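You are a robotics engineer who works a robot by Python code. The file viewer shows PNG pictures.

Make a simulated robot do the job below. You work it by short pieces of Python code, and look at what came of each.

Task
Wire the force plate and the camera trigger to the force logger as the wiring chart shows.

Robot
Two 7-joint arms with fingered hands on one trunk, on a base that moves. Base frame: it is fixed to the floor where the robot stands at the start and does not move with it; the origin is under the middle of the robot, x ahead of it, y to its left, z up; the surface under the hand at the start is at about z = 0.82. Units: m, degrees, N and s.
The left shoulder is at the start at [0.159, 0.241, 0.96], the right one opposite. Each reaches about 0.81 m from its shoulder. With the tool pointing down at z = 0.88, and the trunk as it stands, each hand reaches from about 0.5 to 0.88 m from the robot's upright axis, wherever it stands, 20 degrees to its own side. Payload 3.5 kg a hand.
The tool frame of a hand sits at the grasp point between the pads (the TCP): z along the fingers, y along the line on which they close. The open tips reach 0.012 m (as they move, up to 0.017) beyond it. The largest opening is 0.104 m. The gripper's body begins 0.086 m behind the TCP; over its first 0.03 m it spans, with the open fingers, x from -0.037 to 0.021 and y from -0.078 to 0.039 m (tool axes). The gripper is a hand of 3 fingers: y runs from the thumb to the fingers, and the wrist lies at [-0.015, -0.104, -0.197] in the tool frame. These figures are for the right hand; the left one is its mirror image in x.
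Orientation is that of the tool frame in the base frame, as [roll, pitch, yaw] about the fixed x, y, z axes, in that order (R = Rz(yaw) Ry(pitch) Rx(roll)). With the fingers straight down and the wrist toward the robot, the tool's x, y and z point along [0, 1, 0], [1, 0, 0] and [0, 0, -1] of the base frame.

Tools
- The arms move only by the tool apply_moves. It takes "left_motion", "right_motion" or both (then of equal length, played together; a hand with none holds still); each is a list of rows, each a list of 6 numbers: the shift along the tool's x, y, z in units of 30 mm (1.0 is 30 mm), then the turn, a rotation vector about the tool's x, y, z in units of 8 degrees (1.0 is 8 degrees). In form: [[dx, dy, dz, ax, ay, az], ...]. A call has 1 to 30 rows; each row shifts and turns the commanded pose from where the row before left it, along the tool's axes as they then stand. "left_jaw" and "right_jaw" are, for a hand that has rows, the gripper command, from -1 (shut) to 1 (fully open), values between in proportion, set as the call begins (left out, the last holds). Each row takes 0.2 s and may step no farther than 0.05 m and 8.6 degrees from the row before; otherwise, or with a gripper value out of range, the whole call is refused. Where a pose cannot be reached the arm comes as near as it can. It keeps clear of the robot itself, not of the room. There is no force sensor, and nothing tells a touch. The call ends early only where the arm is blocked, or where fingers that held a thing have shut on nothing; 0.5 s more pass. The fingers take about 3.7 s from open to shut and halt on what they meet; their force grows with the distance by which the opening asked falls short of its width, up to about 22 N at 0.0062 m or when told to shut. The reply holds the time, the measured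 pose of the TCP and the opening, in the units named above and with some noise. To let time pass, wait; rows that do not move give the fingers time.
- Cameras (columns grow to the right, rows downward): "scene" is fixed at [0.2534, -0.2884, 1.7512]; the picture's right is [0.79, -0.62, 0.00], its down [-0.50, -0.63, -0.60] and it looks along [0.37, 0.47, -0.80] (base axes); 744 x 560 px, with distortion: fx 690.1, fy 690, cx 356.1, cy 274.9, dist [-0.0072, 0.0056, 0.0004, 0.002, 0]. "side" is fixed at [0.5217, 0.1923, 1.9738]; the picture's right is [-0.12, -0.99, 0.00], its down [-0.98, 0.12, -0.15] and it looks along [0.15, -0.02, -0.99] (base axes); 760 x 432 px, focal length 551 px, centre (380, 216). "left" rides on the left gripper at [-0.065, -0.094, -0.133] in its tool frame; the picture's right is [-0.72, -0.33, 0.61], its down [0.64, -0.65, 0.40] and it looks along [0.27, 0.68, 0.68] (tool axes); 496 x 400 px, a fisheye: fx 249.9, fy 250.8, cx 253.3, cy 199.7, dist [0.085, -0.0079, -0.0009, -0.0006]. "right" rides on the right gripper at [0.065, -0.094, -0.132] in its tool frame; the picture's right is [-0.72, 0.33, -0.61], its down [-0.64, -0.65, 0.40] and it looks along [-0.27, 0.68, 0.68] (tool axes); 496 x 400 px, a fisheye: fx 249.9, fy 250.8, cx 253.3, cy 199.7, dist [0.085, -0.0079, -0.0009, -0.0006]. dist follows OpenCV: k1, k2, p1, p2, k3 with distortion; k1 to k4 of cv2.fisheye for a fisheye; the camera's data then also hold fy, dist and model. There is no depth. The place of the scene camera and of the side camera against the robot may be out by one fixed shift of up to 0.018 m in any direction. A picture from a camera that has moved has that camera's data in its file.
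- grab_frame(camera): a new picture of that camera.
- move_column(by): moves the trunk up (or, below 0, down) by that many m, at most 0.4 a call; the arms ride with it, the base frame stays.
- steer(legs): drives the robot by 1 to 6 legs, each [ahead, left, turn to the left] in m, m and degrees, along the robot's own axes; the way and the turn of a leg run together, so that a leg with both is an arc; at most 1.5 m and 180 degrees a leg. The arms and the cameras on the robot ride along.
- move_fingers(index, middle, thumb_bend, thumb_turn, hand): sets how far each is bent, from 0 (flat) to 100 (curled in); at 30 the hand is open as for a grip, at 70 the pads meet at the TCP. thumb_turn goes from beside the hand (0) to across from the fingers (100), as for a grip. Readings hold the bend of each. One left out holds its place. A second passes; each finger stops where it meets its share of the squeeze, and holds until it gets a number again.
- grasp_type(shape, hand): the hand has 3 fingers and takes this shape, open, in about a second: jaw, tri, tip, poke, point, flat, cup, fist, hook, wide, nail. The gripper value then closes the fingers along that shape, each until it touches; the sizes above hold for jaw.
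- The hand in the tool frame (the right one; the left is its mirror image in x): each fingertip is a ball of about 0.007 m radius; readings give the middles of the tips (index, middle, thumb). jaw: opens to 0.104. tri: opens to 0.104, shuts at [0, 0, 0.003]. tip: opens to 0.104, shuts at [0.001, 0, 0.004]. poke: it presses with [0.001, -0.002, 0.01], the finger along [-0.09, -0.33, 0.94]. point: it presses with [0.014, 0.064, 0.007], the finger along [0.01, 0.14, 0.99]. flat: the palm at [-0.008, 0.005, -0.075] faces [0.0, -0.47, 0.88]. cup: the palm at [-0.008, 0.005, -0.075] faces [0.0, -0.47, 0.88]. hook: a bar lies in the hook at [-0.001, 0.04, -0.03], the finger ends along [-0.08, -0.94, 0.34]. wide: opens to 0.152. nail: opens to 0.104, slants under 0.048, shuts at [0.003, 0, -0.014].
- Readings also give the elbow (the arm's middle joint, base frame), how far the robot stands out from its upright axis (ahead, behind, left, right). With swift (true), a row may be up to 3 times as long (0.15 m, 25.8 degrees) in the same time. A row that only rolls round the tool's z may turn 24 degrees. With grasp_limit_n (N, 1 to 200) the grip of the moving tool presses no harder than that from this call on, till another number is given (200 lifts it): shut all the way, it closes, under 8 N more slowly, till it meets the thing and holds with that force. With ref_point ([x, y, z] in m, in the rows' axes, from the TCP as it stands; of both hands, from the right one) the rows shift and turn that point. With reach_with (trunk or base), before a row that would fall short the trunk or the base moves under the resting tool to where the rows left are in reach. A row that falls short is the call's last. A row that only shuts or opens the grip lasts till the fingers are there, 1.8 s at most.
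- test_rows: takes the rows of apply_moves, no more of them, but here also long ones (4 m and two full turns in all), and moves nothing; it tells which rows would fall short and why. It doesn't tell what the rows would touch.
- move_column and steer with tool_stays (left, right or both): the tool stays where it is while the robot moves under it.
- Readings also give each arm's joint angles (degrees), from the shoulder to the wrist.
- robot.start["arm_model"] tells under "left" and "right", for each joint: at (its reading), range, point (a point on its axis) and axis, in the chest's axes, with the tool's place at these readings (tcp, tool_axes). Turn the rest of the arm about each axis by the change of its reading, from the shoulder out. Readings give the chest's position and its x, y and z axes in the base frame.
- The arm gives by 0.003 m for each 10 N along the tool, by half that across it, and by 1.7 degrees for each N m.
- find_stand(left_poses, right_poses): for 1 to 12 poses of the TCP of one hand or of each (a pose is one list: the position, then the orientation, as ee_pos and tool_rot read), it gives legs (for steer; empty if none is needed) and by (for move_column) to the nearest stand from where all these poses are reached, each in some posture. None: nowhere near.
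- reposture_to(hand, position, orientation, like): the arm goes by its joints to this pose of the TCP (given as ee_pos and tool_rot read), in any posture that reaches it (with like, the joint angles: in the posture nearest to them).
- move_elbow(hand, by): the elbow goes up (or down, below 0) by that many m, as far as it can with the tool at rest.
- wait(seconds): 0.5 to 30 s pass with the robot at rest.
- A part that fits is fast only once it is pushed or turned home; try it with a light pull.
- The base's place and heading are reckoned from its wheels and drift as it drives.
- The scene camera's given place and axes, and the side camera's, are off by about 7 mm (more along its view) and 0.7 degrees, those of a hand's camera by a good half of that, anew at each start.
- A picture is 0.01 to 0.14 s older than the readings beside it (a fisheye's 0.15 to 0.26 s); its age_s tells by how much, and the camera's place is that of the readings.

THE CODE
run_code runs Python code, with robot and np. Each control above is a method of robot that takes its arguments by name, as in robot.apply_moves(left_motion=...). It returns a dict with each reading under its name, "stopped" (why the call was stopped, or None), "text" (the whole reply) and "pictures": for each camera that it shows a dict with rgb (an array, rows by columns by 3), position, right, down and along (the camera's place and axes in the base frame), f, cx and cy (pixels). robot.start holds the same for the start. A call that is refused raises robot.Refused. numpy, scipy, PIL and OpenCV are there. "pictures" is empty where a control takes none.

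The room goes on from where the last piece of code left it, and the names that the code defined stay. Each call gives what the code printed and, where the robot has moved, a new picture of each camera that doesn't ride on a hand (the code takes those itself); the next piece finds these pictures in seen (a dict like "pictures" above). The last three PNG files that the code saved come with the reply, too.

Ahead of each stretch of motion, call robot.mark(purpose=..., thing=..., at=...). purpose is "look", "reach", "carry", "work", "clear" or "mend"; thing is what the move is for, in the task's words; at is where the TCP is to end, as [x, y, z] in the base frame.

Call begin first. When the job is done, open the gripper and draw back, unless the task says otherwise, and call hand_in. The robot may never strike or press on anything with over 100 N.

Request:
begin()

```text
The code runs in /workdir/runs/start0.
clock: 0.0
left_ee_pos: [0.4514, 0.3092, 1.1037]
left_tool_rot: [180.0, 0.0, 90.0]
left_finger_gap: 0.1039
left_shape: jaw
left_bend: [30.0, 30.0, 30.0, 97.0]
left_fingertips: [[-0.0058, 0.0579, 0.0033], [0.0104, 0.059, 0.0033], [0.0001, -0.0581, 0.0025]]
left_joint angles: [157.9, 60.8, -69.6, 105.1, 101.8, -115.2, 47.7]
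left_elbow: [0.2746, 0.4929, 1.089]
right_ee_pos: [0.4944, -0.1186, 1.1162]
right_tool_rot: [180.0, 0.0, 90.0]
right_finger_gap: 0.1036
right_shape: jaw
right_bend: [30.0, 30.0, 30.0, 97.0]
right_fingertips: [[0.0061, 0.0584, 0.003], [-0.0113, 0.0582, 0.0043], [-0.0001, -0.0587, 0.0015]]
right_joint angles: [152.1, 27.7, -65.6, 95.1, 94.6, -115.2, 68.8]
right_elbow: [0.3668, -0.3557, 1.1453]
trunk travel left (down, up): [-0.062, 0.692]
robot x, y, heading: [-0.0009, -0.0008, 0.1]
stands out: [0.569, 0.24, 0.562, 0.43]
chest position: [0.1405, -0.0009, 0.9672]
chest axes: [[0.9211, 0.0, -0.3893], [0.0, 1.0, 0.0], [0.3893, 0.0, 0.9211]]
at 0 s; pictures: scene, side
```

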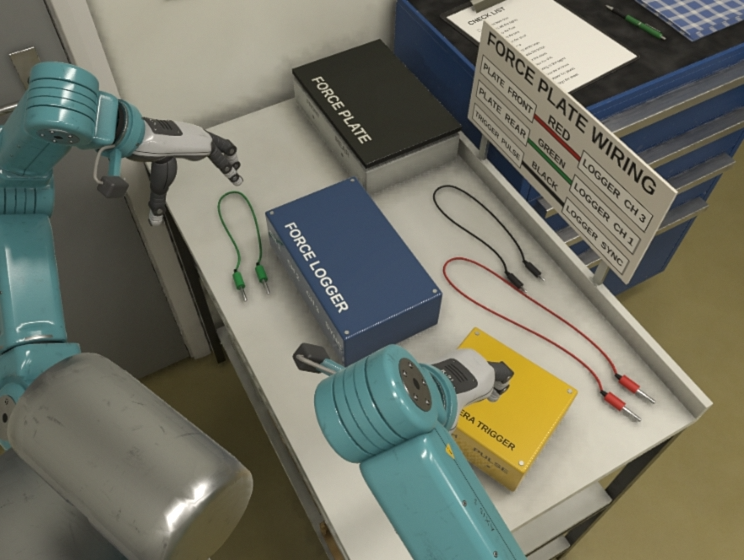

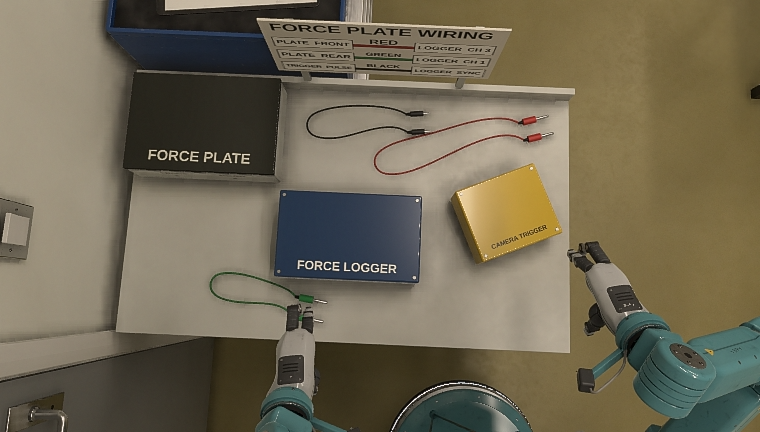

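```python
from PIL import Image
import cv2, json
print(robot.start.keys())
for k,v in robot.start.items():
    if k not in('pictures',): print(k, v)
P={}
for c in ['scene','side','left','right']:
    r=robot.grab_frame(camera=c)
    P[c]=r['pictures'][c]
    print(c,{k:v for k,v in P[c].items() if k!='rgb'})
    Image.fromarray(P[c]['rgb']).save(f'{c}0.png')
def up(img,box,s,name):
    x0,y0,x1,y1=box
    im=Image.fromarray(img[y0:y1,x0:x1]).resize((int((x1-x0)*s),int((y1-y0)*s)),Image.LANCZOS)
    im.save(name)
up(P['left']['rgb'],(0,0,496,400),2,'a.png')
up(P['right']['rgb'],(0,0,496,400),2,'b.png')
up(P['scene']['rgb'],(200,20,700,520),2.5,'c.png')
```

```text
dict_keys(['stopped', 'text', 'clock', 'left_ee_pos', 'left_tool_rot', 'left_finger_gap', 'left_shape', 'left_bend', 'left_fingertips', 'left_joint angles', 'left_elbow', 'right_ee_pos', 'right_tool_rot', 'right_finger_gap', 'right_shape', 'right_bend', 'right_fingertips', 'right_joint angles', 'right_elbow', 'trunk travel left (down, up)', 'robot x, y, heading', 'stands out', 'chest position', 'chest axes', 'pictures', 'arm_model'])
stopped None
text clock: 0.0
left_ee_pos: [0.4514, 0.3092, 1.1037]
left_tool_rot: [180.0, 0.0, 90.0]
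left_finger_gap: 0.1039
left_shape: jaw
left_bend: [30.0, 30.0, 30.0, 97.0]
left_fingertips: [[-0.0058, 0.0579, 0.0033], [0.0104, 0.059, 0.0033], [0.0001, -0.0581, 0.0025]]
left_joint angles: [157.9, 60.8, -69.6, 105.1, 101.8, -115.2, 47.7]
left_elbow: [0.2746, 0.4929, 1.089]
right_ee_pos: [0.4944, -0.1186, 1.1162]
right_tool_rot: [180.0, 0.0, 90.0]
right_finger_gap: 0.1036
right_shape: jaw
right_bend: [30.0, 30.0, 30.0, 97.0]
right_fingertips: [[0.0061, 0.0584, 0.003], [-0.0113, 0.0582, 0.0043], [-0.0001, -0.0587, 0.0015]]
right_joint angles: [152.1, 27.7, -65.6, 95.1, 94.6, -115.2, 68.8]
right_elbow: [0.3668, -0.3557, 1.1453]
trunk travel left (down, up): [-0.062, 0.692]
robot x, y, heading: [-0.0009, -0.0008, 0.1]
stands out: [0.569, 0.24, 0.562, 0.43]
chest position: [0.1405, -0.0009, 0.9672]
chest axes: [[0.9211, 0.0, -0.3893], [0.0, 1.0, 0.0], [0.3893, 0.0, 0.9211]]
clock 0.0
left_ee_pos [0.4514, 0.3092, 1.1037]
left_tool_rot [180.0, 0.0, 90.0]
left_finger_gap 0.1039
left_shape jaw
left_bend [30.0, 30.0, 30.0, 97.0]
left_fingertips [[-0.0058, 0.0579, 0.0033], [0.0104, 0.059, 0.0033], [0.0001, -0.0581, 0.0025]]
left_joint angles [157.9, 60.8, -69.6, 105.1, 101.8, -115.2, 47.7]
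left_elbow [0.2746, 0.4929, 1.089]
right_ee_pos [0.4944, -0.1186, 1.1162]
right_tool_rot [180.0, 0.0, 90.0]
right_finger_gap 0.1036
right_shape jaw
right_bend [30.0, 30.0, 30.0, 97.0]
right_fingertips [[0.0061, 0.0584, 0.003], [-0.0113, 0.0582, 0.0043], [-0.0001, -0.0587, 0.0015]]
right_joint angles [152.1, 27.7, -65.6, 95.1, 94.6, -115.2, 68.8]
right_elbow [0.3668, -0.3557, 1.1453]
trunk travel left (down, up) [-0.062, 0.692]
robot x, y, heading [-0.0009, -0.0008, 0.1]
stands out [0.569, 0.24, 0.562, 0.43]
chest position [0.1405, -0.0009, 0.9672]
chest axes [[0.9211, 0.0, -0.3893], [0.0, 1.0, 0.0], [0.3893, 0.0, 0.9211]]
arm_model {'left': {'at': [157.9, 60.8, -69.61, 105.12, 101.81, -115.17, 47.67], 'range': [[-66.0, 170.0], [-23.0, 147.0], [-147.0, 147.0], [2.0, 144.0], [-164.0, 164.0], [-115.0, 115.0], [-172.0, 172.0]], 'point': [[0.02, 0.1735, 0.0], [0.02, 0.2405, 0.0], [0.0366, 0.3195, 0.0409], [0.0749, 0.4907, 0.1619], [0.0744, 0.4518, 0.247], [0.0626, 0.3252, 0.3872], [0.1101, 0.3252, 0.3597]], 'axis': [[0.0, -1.0, 0.0], [-0.9265, 0.0, 0.3762], [-0.1835, -0.8729, -0.452], [0.9829, -0.17, -0.0709], [0.0623, 0.6691, -0.7405], [-0.3707, -0.6734, -0.6396], [-0.8652, 0.0, 0.5015]], 'slides': [False, False, False, False, False, False, False], 'tcp': [0.2355, 0.3101, 0.2462], 'tool_axes': [[0.0, 1.0, 0.0], [0.9212, 0.0, 0.3892], [0.3892, 0.0, -0.9212]]}, 'right': {'at': [152.13, 27.72, -65.55, 95.12, 94.62, -115.16, 68.83], 'range': [[-66.0, 170.0], [-23.0, 147.0], [-147.0, 147.0], [2.0, 144.0], [-164.0, 164.0], [-115.0, 115.0], [-172.0, 172.0]], 'point': [[0.02, -0.1735, 0.0], [0.02, -0.2405, 0.0], [0.0574, -0.2826, 0.0708], [0.14, -0.3576, 0.2523], [0.1332, -0.2937, 0.3203], [0.0945, -0.1339, 0.4142], [0.1421, -0.1338, 0.3866]], 'axis': [[0.0, -1.0, 0.0], [0.884, 0.0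, -0.4675], [0.4138, -0.4651, 0.7826], [-0.8947, -0.3664, 0.2554], [-0.2042, 0.8442, 0.4956], [0.468, -0.3605, 0.8069], [0.8651, 0.0001, -0.5017]], 'slides': [False, False, False, False, False, False, False], 'tcp': [0.2675, -0.1188, 0.2731], 'tool_axes': [[-0.0004, 1.0, -0.0006], [0.9213, 0.0006, 0.389], [0.389, -0.0004, -0.9213]]}}
scene {'position': array([ 0.2534, -0.2884,  1.7512]), 'right': array([ 0.7862, -0.618 ,  0.    ]), 'down': array([-0.496 , -0.631 , -0.5965]), 'along': array([ 0.3686,  0.469 , -0.8026]), 'f': 690.1, 'cx': 356.1, 'cy': 274.9, 'fy': 690.0, 'dist': array([-0.0072,  0.0056,  0.0004,  0.002 ,  0.    ]), 'model': 'radial', 'age_s': 0.048}
side {'position': array([0.5217, 0.1923, 1.9738]), 'right': array([-0.118, -0.993,  0.   ]), 'down': array([-0.9819,  0.1167, -0.1492]), 'along': array([ 0.1481, -0.0176, -0.9888]), 'f': 551.0, 'cx': 380.0, 'cy': 216.0, 'age_s': 0.077}
left {'position': array([0.3593, 0.2449, 1.2364]), 'right': array([-0.3264, -0.7188, -0.6137]), 'down': array([-0.6528,  0.641 , -0.4036]), 'along': array([ 0.6835,  0.2689, -0.6785]), 'f': 249.9, 'cx': 253.3, 'cy': 199.7, 'fy': 250.8, 'dist': array([ 0.085 , -0.0079, -0.0009, -0.0006]), 'model': 'fisheye', 'age_s': 0.223}
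right {'position': array([ 0.3995, -0.0548,  1.247 ]), 'right': array([ 0.3257, -0.7194,  0.6135]), 'down': array([-0.6529, -0.6405, -0.4044]), 'along': array([ 0.6838, -0.2688, -0.6783]), 'f': 249.9, 'cx': 253.3, 'cy': 199.7, 'fy': 250.8, 'dist': array([ 0.085 , -0.0079, -0.0009, -0.0006]), 'model': 'fisheye', 'age_s': 0.178}
at 0 s; pictures: a.png, b.png, c.png
```

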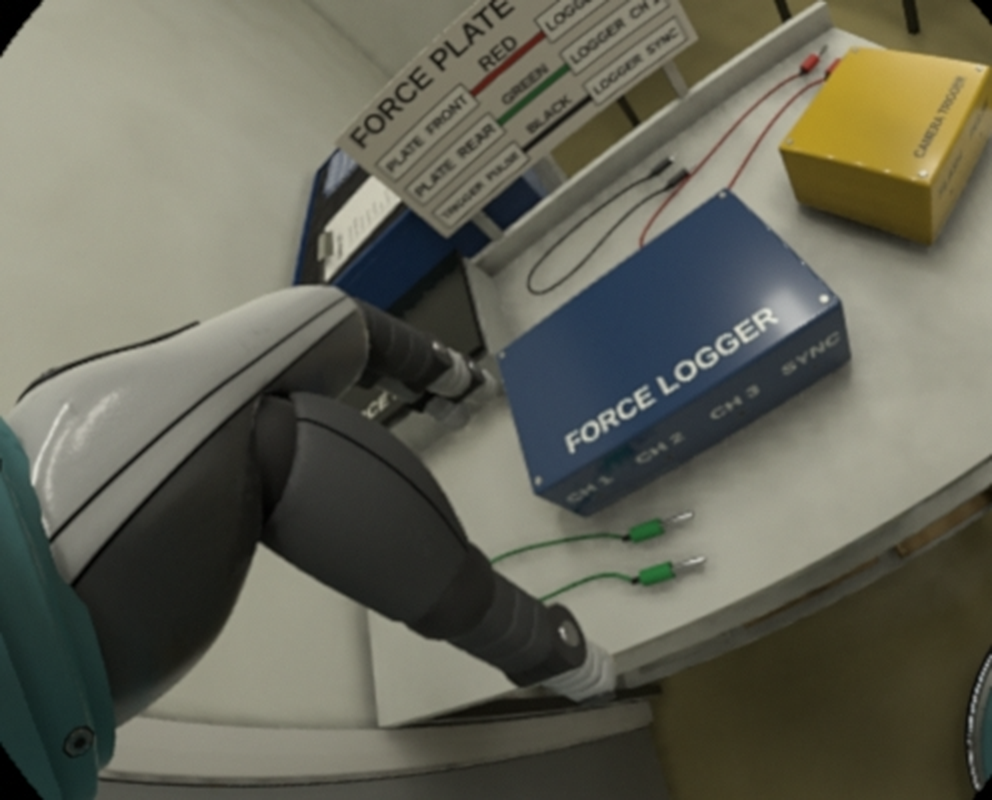

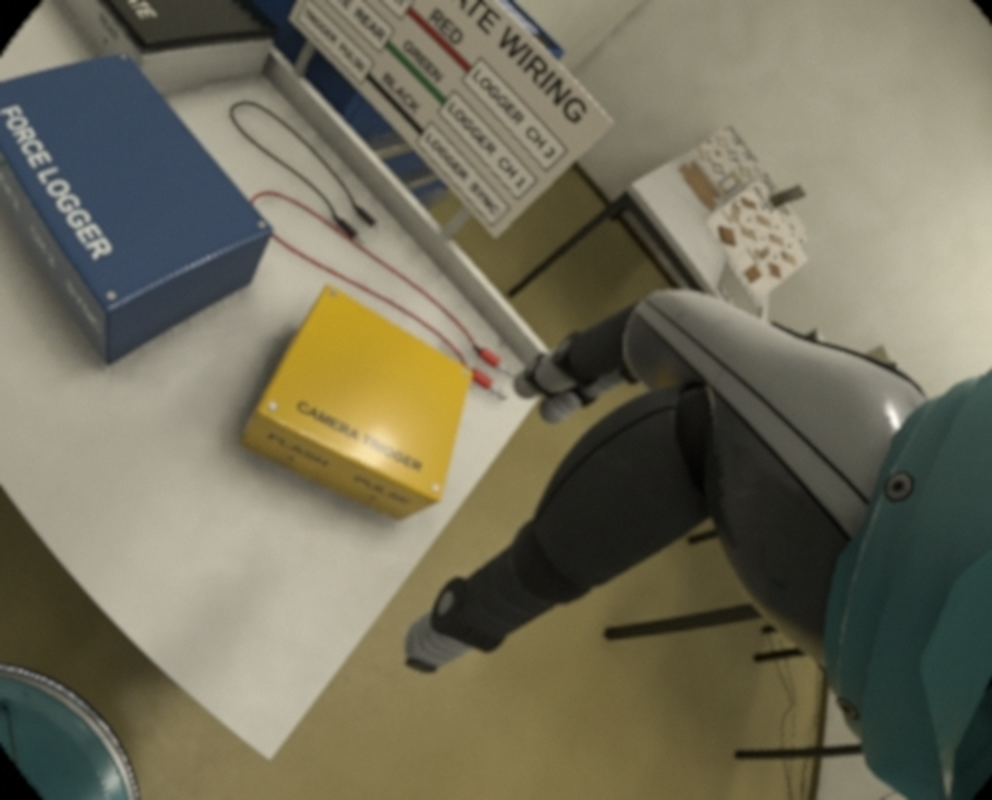

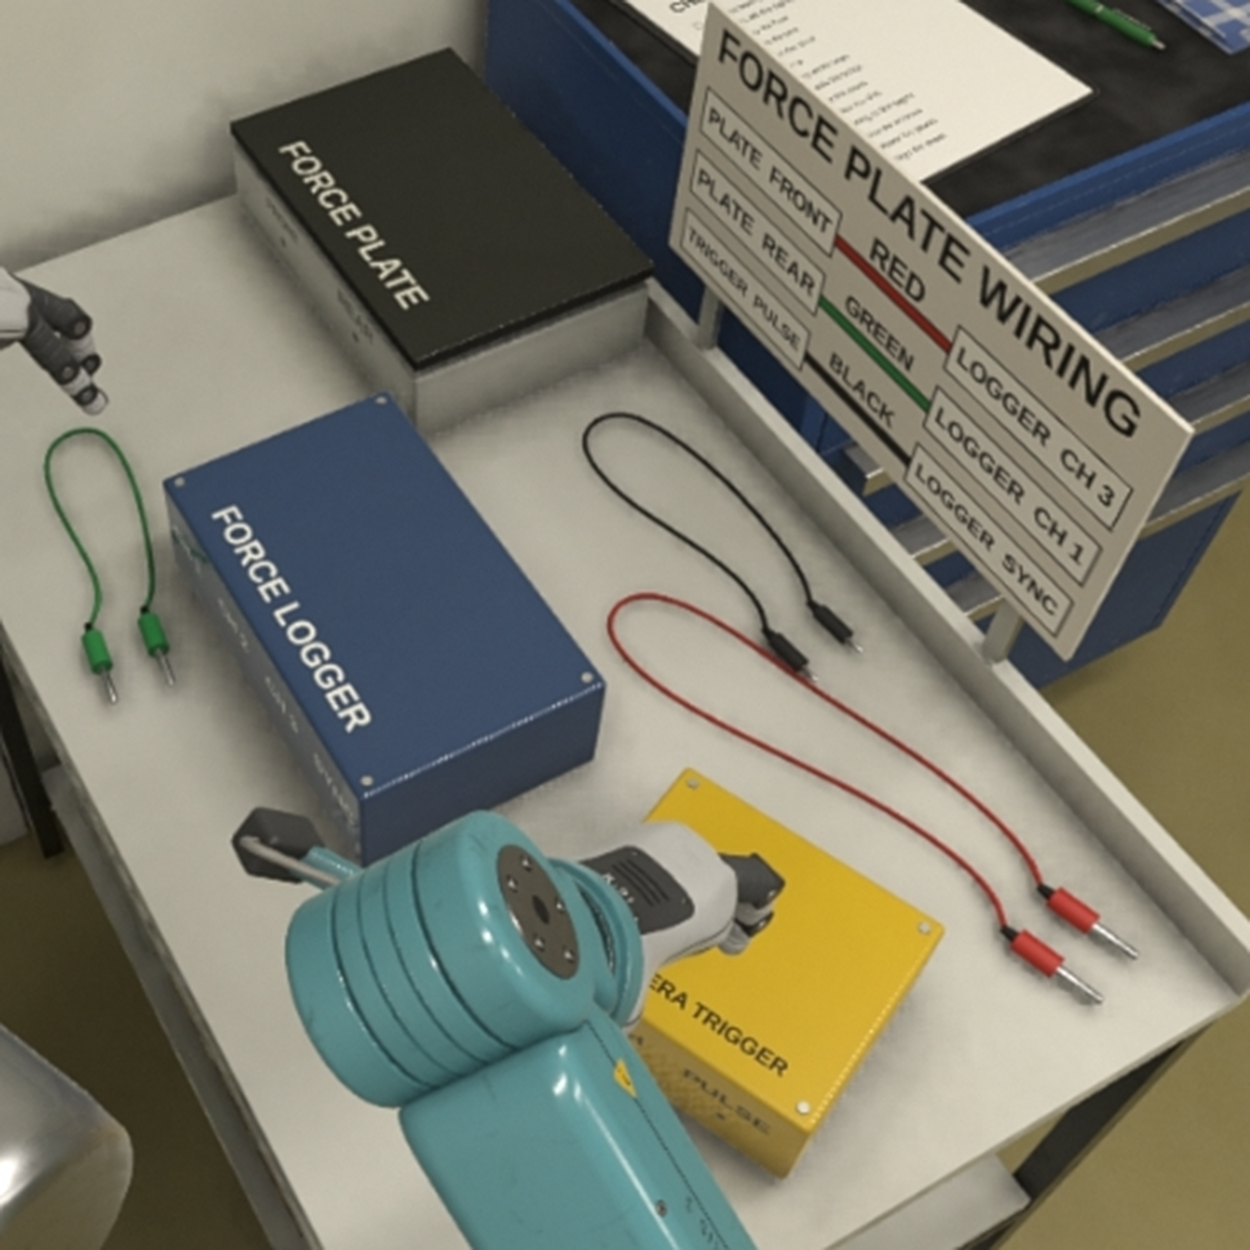

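```python
from scipy.spatial.transform import Rotation as Rot
def camR(c): return np.stack([c['right'],c['down'],c['along']],1)
def K(c): return np.array([[c['f'],0,c['cx']],[0,c.get('fy',c['f']),c['cy']],[0,0,1.]])
def ray(c,uv):
    uv=np.array(uv,float).reshape(-1,1,2)
    m=c.get('model')
    if m=='fisheye': n=cv2.fisheye.undistortPoints(uv,K(c),np.array(c['dist'],float))
    elif m=='radial': n=cv2.undistortPoints(uv,K(c),np.array(c['dist'],float))
    else: n=cv2.undistortPoints(uv,K(c),np.zeros(5))
    n=n.reshape(-1,2); d=np.c_[n,np.ones(len(n))]@camR(c).T
    d/=np.linalg.norm(d,axis=1,keepdims=True)
    return d[0] if len(d)==1 else d
def proj(c,p):
    p=np.array(p,float).reshape(-1,3)
    q=(p-c['position'])@camR(c)
    m=c.get('model')
    if m=='fisheye':
        r=np.hypot(q[:,0],q[:,1]); th=np.arctan2(r,q[:,2]); k=c['dist']
        td=th*(1+k[0]*th**2+k[1]*th**4+k[2]*th**6+k[3]*th**8)
        uv=np.c_[c['f']*td*q[:,0]/np.maximum(r,1e-12)+c['cx'],c['fy']*td*q[:,1]/np.maximum(r,1e-12)+c['cy']]
    else:
        uv,_=cv2.projectPoints(q,np.zeros(3),np.zeros(3),K(c),np.array(c['dist'],float) if m=='radial' else np.zeros(5)); uv=uv.reshape(-1,2)
    return uv[0] if len(uv)==1 else uv
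def onz(c,uv,z):
    d=ray(c,uv); return c['position']+d*(z-c['position'][2])/d[2]
def tri(obs):
    A=np.zeros((3,3));b=np.zeros(3)
    for c,uv in obs:
        d=ray(c,uv); M=np.eye(3)-np.outer(d,d); A+=M; b+=M@c['position']
    p=np.linalg.solve(A,b)
    return p,[np.round(proj(c,p)-uv,1) for c,uv in obs]
def avg(cam,n=6):
    fr=[robot.grab_frame(camera=cam) for i in range(n)]
    c=dict(fr[-1]['pictures'][cam]); 
    c['rgb']=np.mean([f['pictures'][cam]['rgb'].astype(float) for f in fr],0).round().astype(np.uint8)
    for k in ['position','right','down','along']:
        c[k]=np.mean([f['pictures'][cam][k] for f in fr],0)
    c['clock']=fr[-1].get('clock')
    return c
from PIL import ImageDraw
def zoom(c,box,s,name,grid=10,gamma=1.0,marks=None):
    img=c['rgb'] if isinstance(c,dict) else c
    x0,y0,x1,y1=[int(v) for v in box]
    x0=max(x0,0);y0=max(y0,0);x1=min(x1,img.shape[1]);y1=min(y1,img.shape[0])
    a=img[y0:y1,x0:x1]
    if gamma!=1: a=(255*(a/255.)**gamma).astype(np.uint8)
    im=Image.fromarray(a).resize((int((x1-x0)*s),int((y1-y0)*s)),Image.BICUBIC)
    d=ImageDraw.Draw(im)
    if grid:
        for x in range((x0//grid+1)*grid,x1,grid):
            X=(x-x0+0.5)*s; d.line([X,0,X,8],fill=(255,0,255)); d.text((X+2,8),str(x),fill=(255,0,255))
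            for y in range((y0//grid+1)*grid,y1,grid):
                Y=(y-y0+0.5)*s; d.ellipse([X-1,Y-1,X+1,Y+1],fill=(255,0,255))
        for y in range((y0//grid+1)*grid,y1,grid):
            Y=(y-y0+0.5)*s; d.line([0,Y,8,Y],fill=(255,0,255)); d.text((10,Y-5),str(y),fill=(255,0,255))
    if marks is not None:
        for m in np.array(marks).reshape(-1,2):
            X=(m[0]-x0+0.5)*s;Y=(m[1]-y0+0.5)*s
            d.line([X-5,Y,X+5,Y],fill=(0,255,255));d.line([X,Y-5,X,Y+5],fill=(0,255,255))
    if name: im.save(name)
    return im
S0={c:avg(c) for c in ['scene','side','left','right']}
print([S0[c]['clock'] for c in S0])
zoom(S0['side'],(395,95,575,155),7,'a.png')
zoom(S0['side'],(200,255,345,335),8,'b.png')
zoom(S0['scene'],(285,70,385,190),9,'c.png',gamma=0.7)
```

```text
[None, None, None, None]
at 0 s; pictures: a.png, b.png, c.png
```

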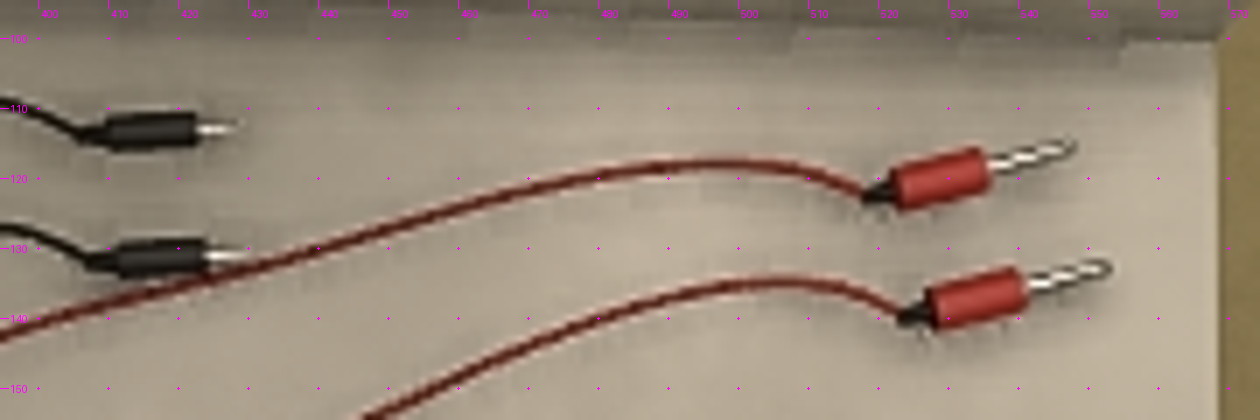

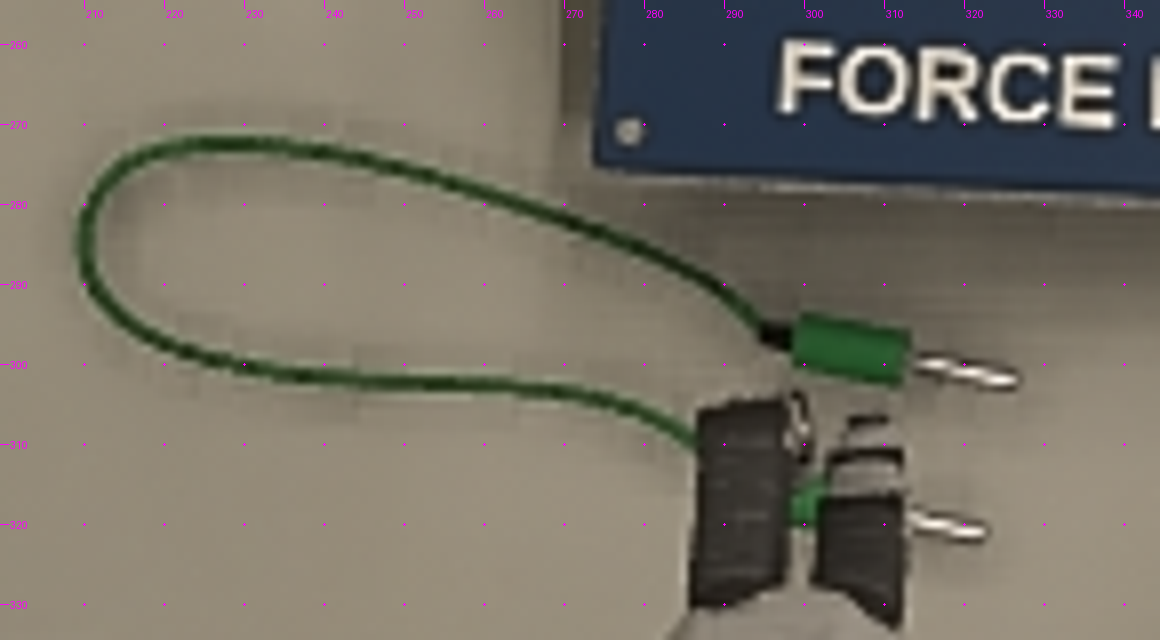

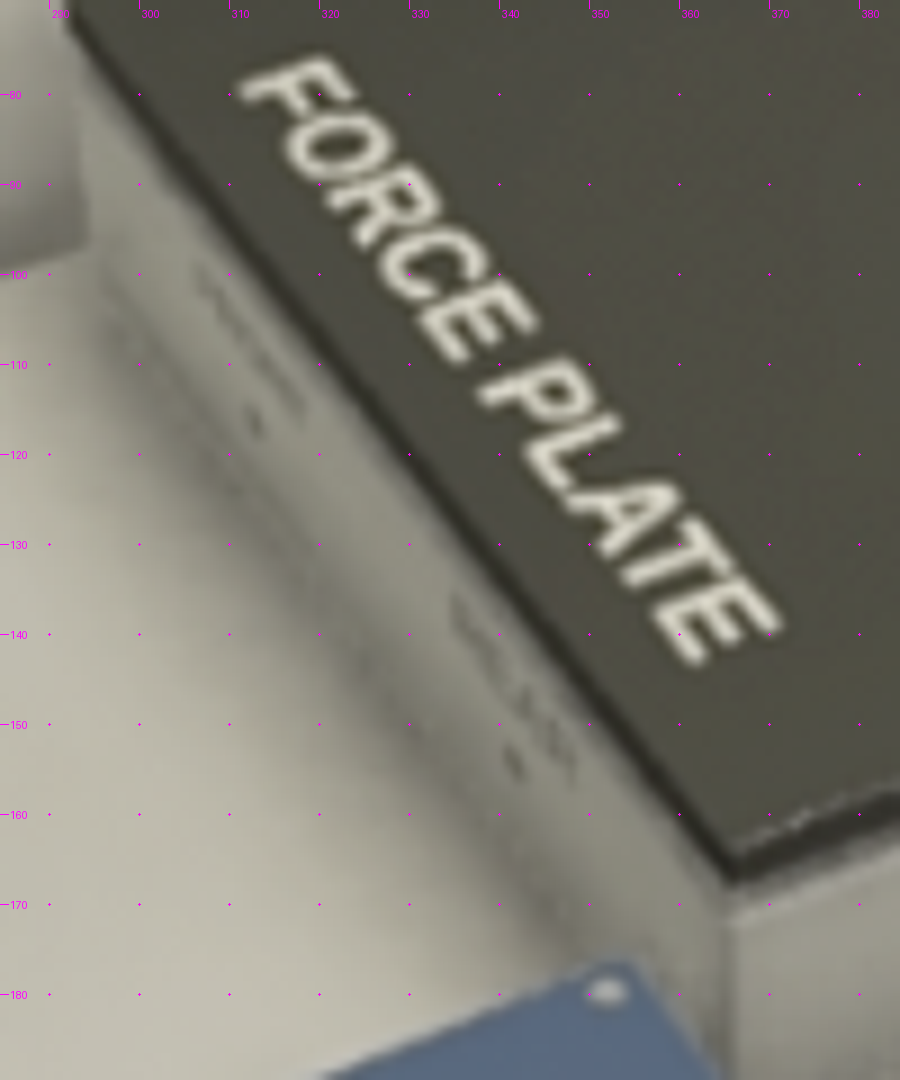

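```python
zoom(S0['side'],(265,180,435,295),7,'a.png',gamma=0.7)
zoom(S0['scene'],(255,170,450,370),6,'b.png',gamma=0.6)
zoom(S0['left'],(240,85,440,305),5.5,'c.png',gamma=0.6)
```

```text
at 0 s; pictures: a.png, b.png, c.png
```

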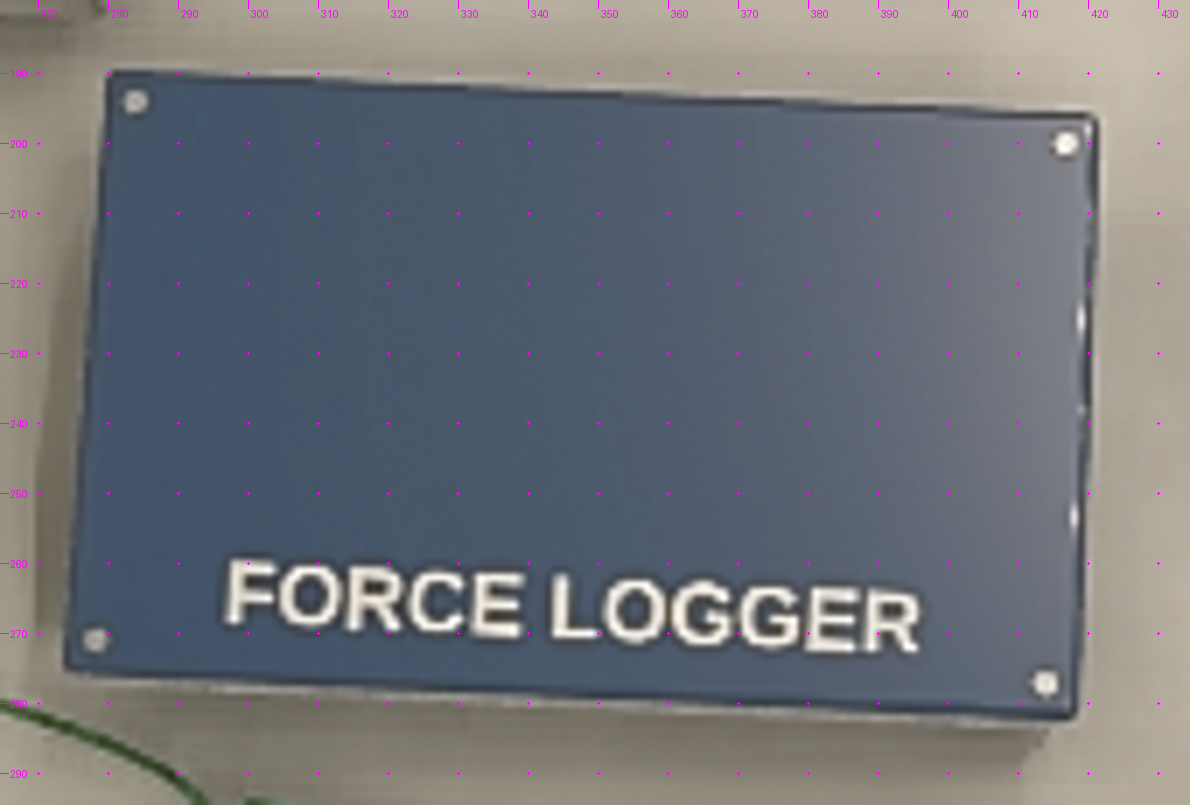

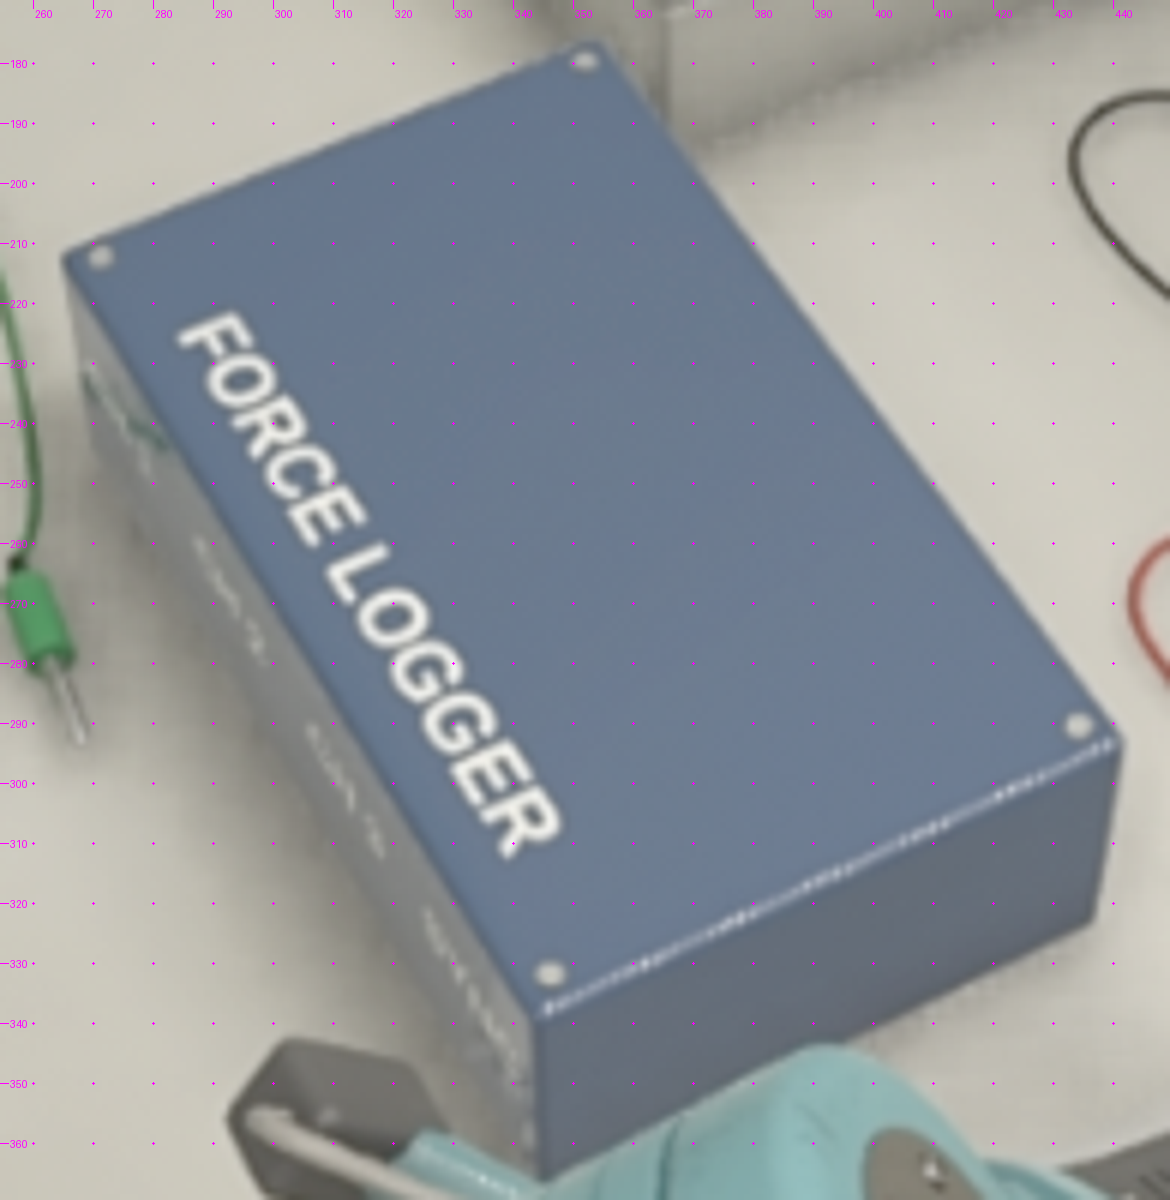

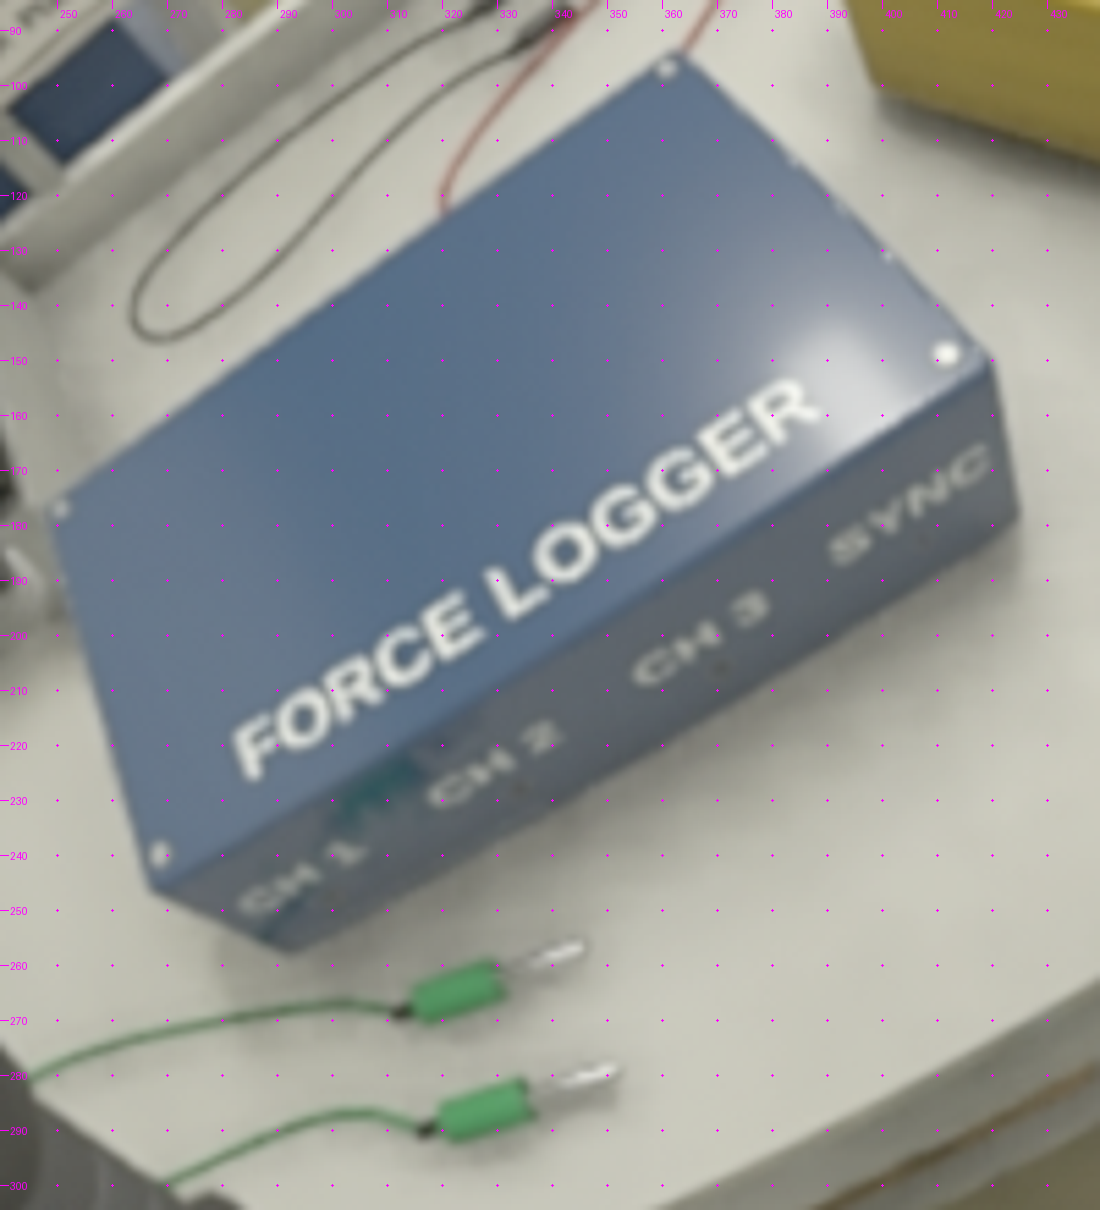

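```python
zoom(S0['side'],(440,155,575,270),8,'a.png',gamma=0.9)
zoom(S0['scene'],(440,255,670,500),5,'b.png',gamma=0.8)
zoom(S0['right'],(0,0,280,270),4.5,'c.png',gamma=0.7)
```

```text
at 0 s; pictures: a.png, b.png, c.png
```

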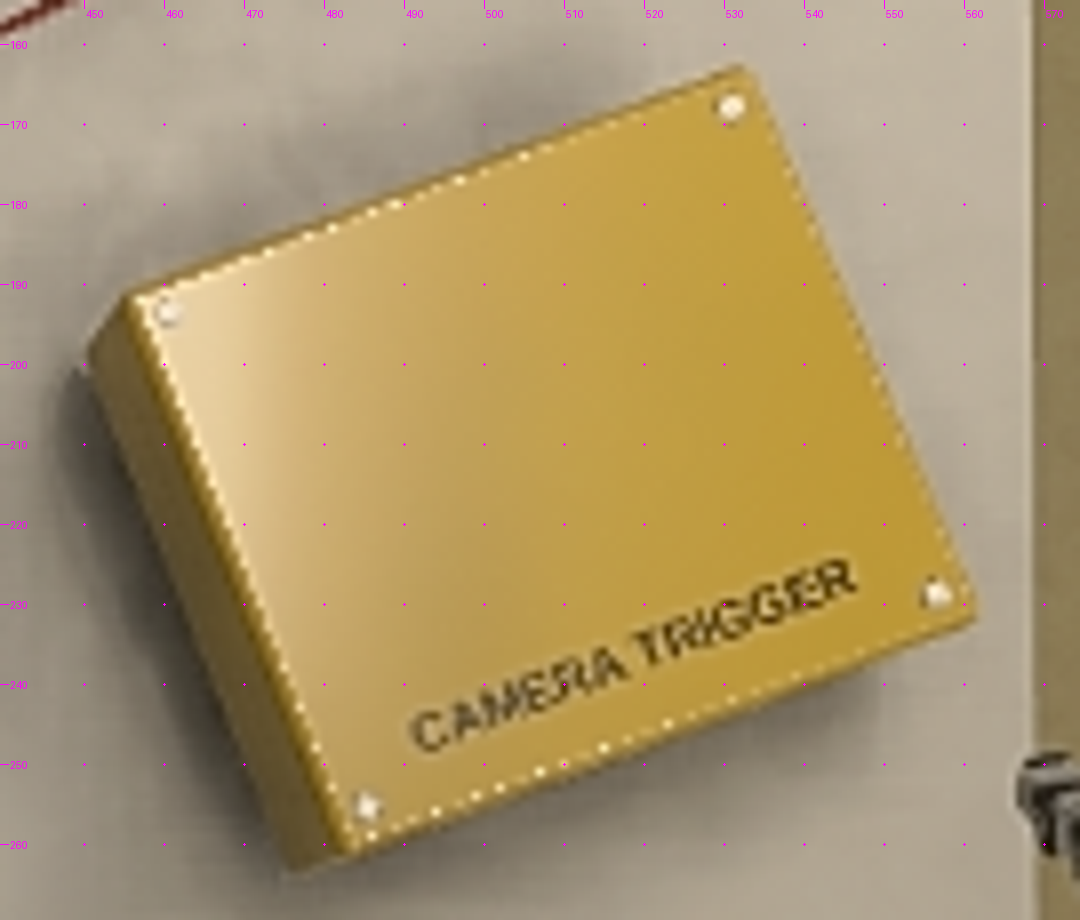

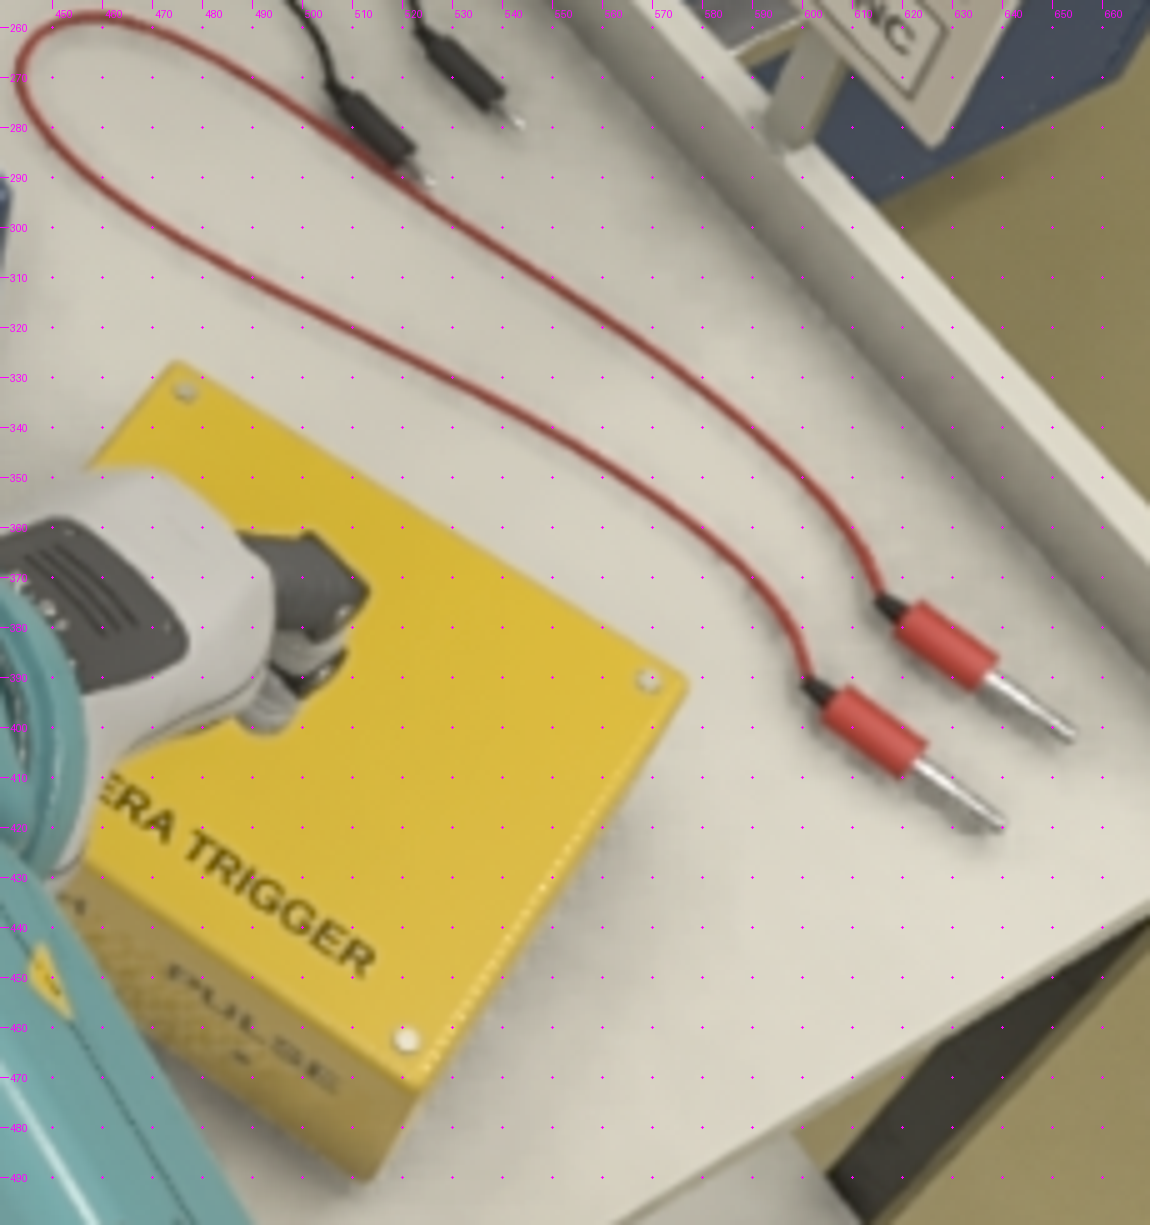

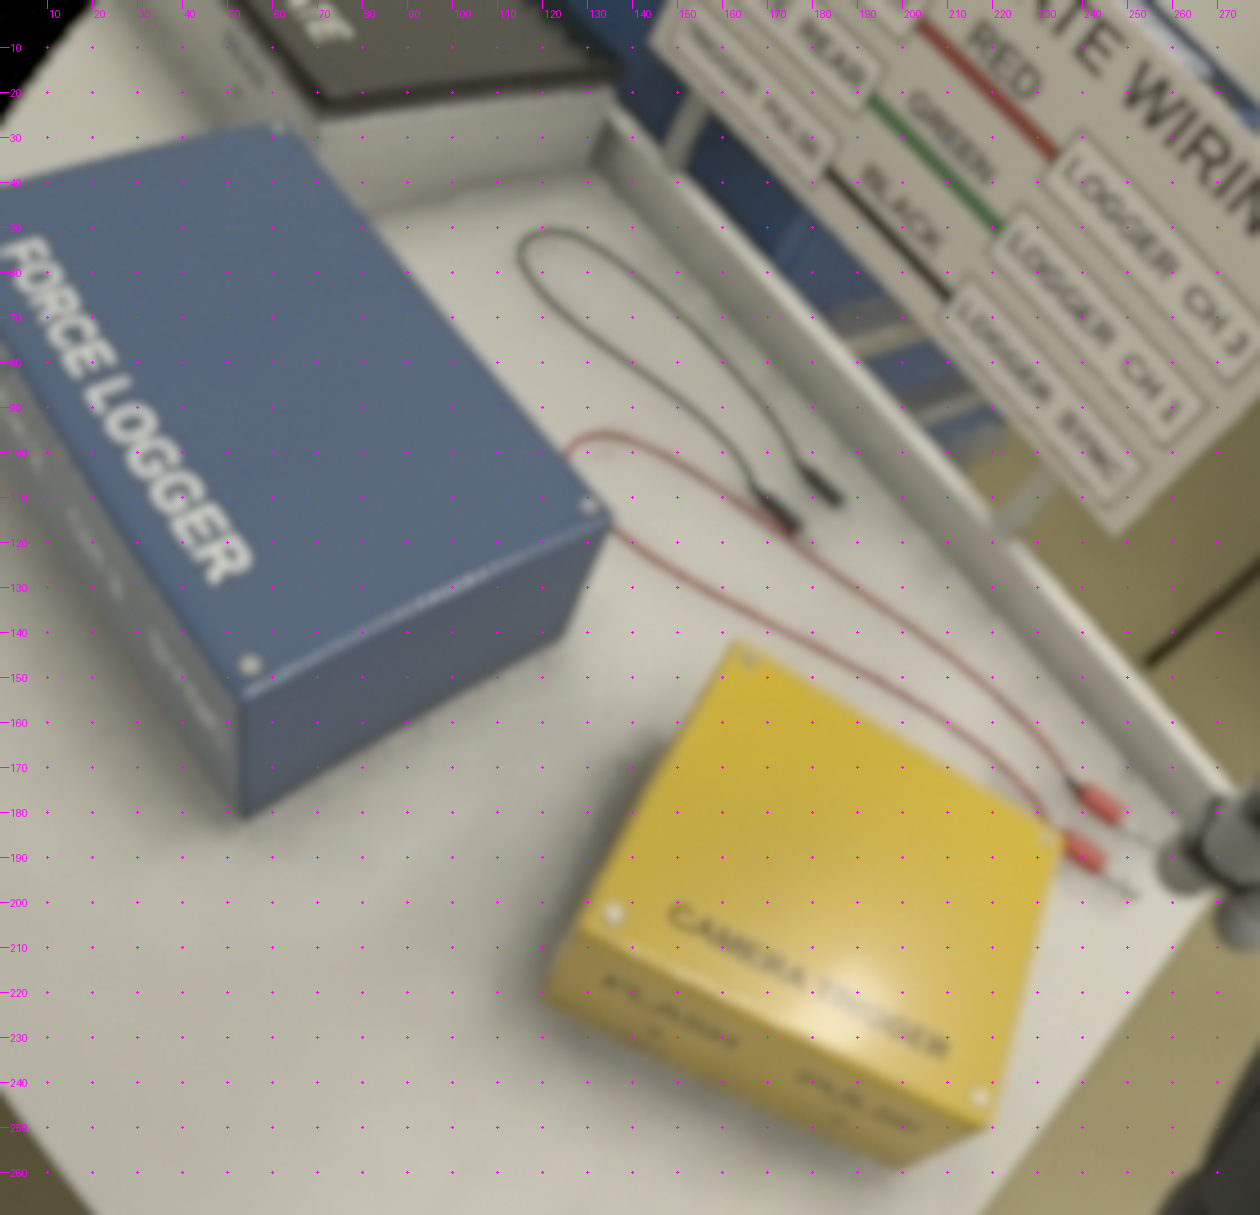

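```python
zoom(S0['left'],(310,5,496,130),6.5,'a.png',gamma=0.8)
zoom(S0['scene'],(135,130,290,315),6.5,'b.png',gamma=0.8)
zoom(S0['side'],(110,60,300,195),6.5,'c.png',gamma=0.6)
```

```text
at 0 s; pictures: a.png, b.png, c.png
```

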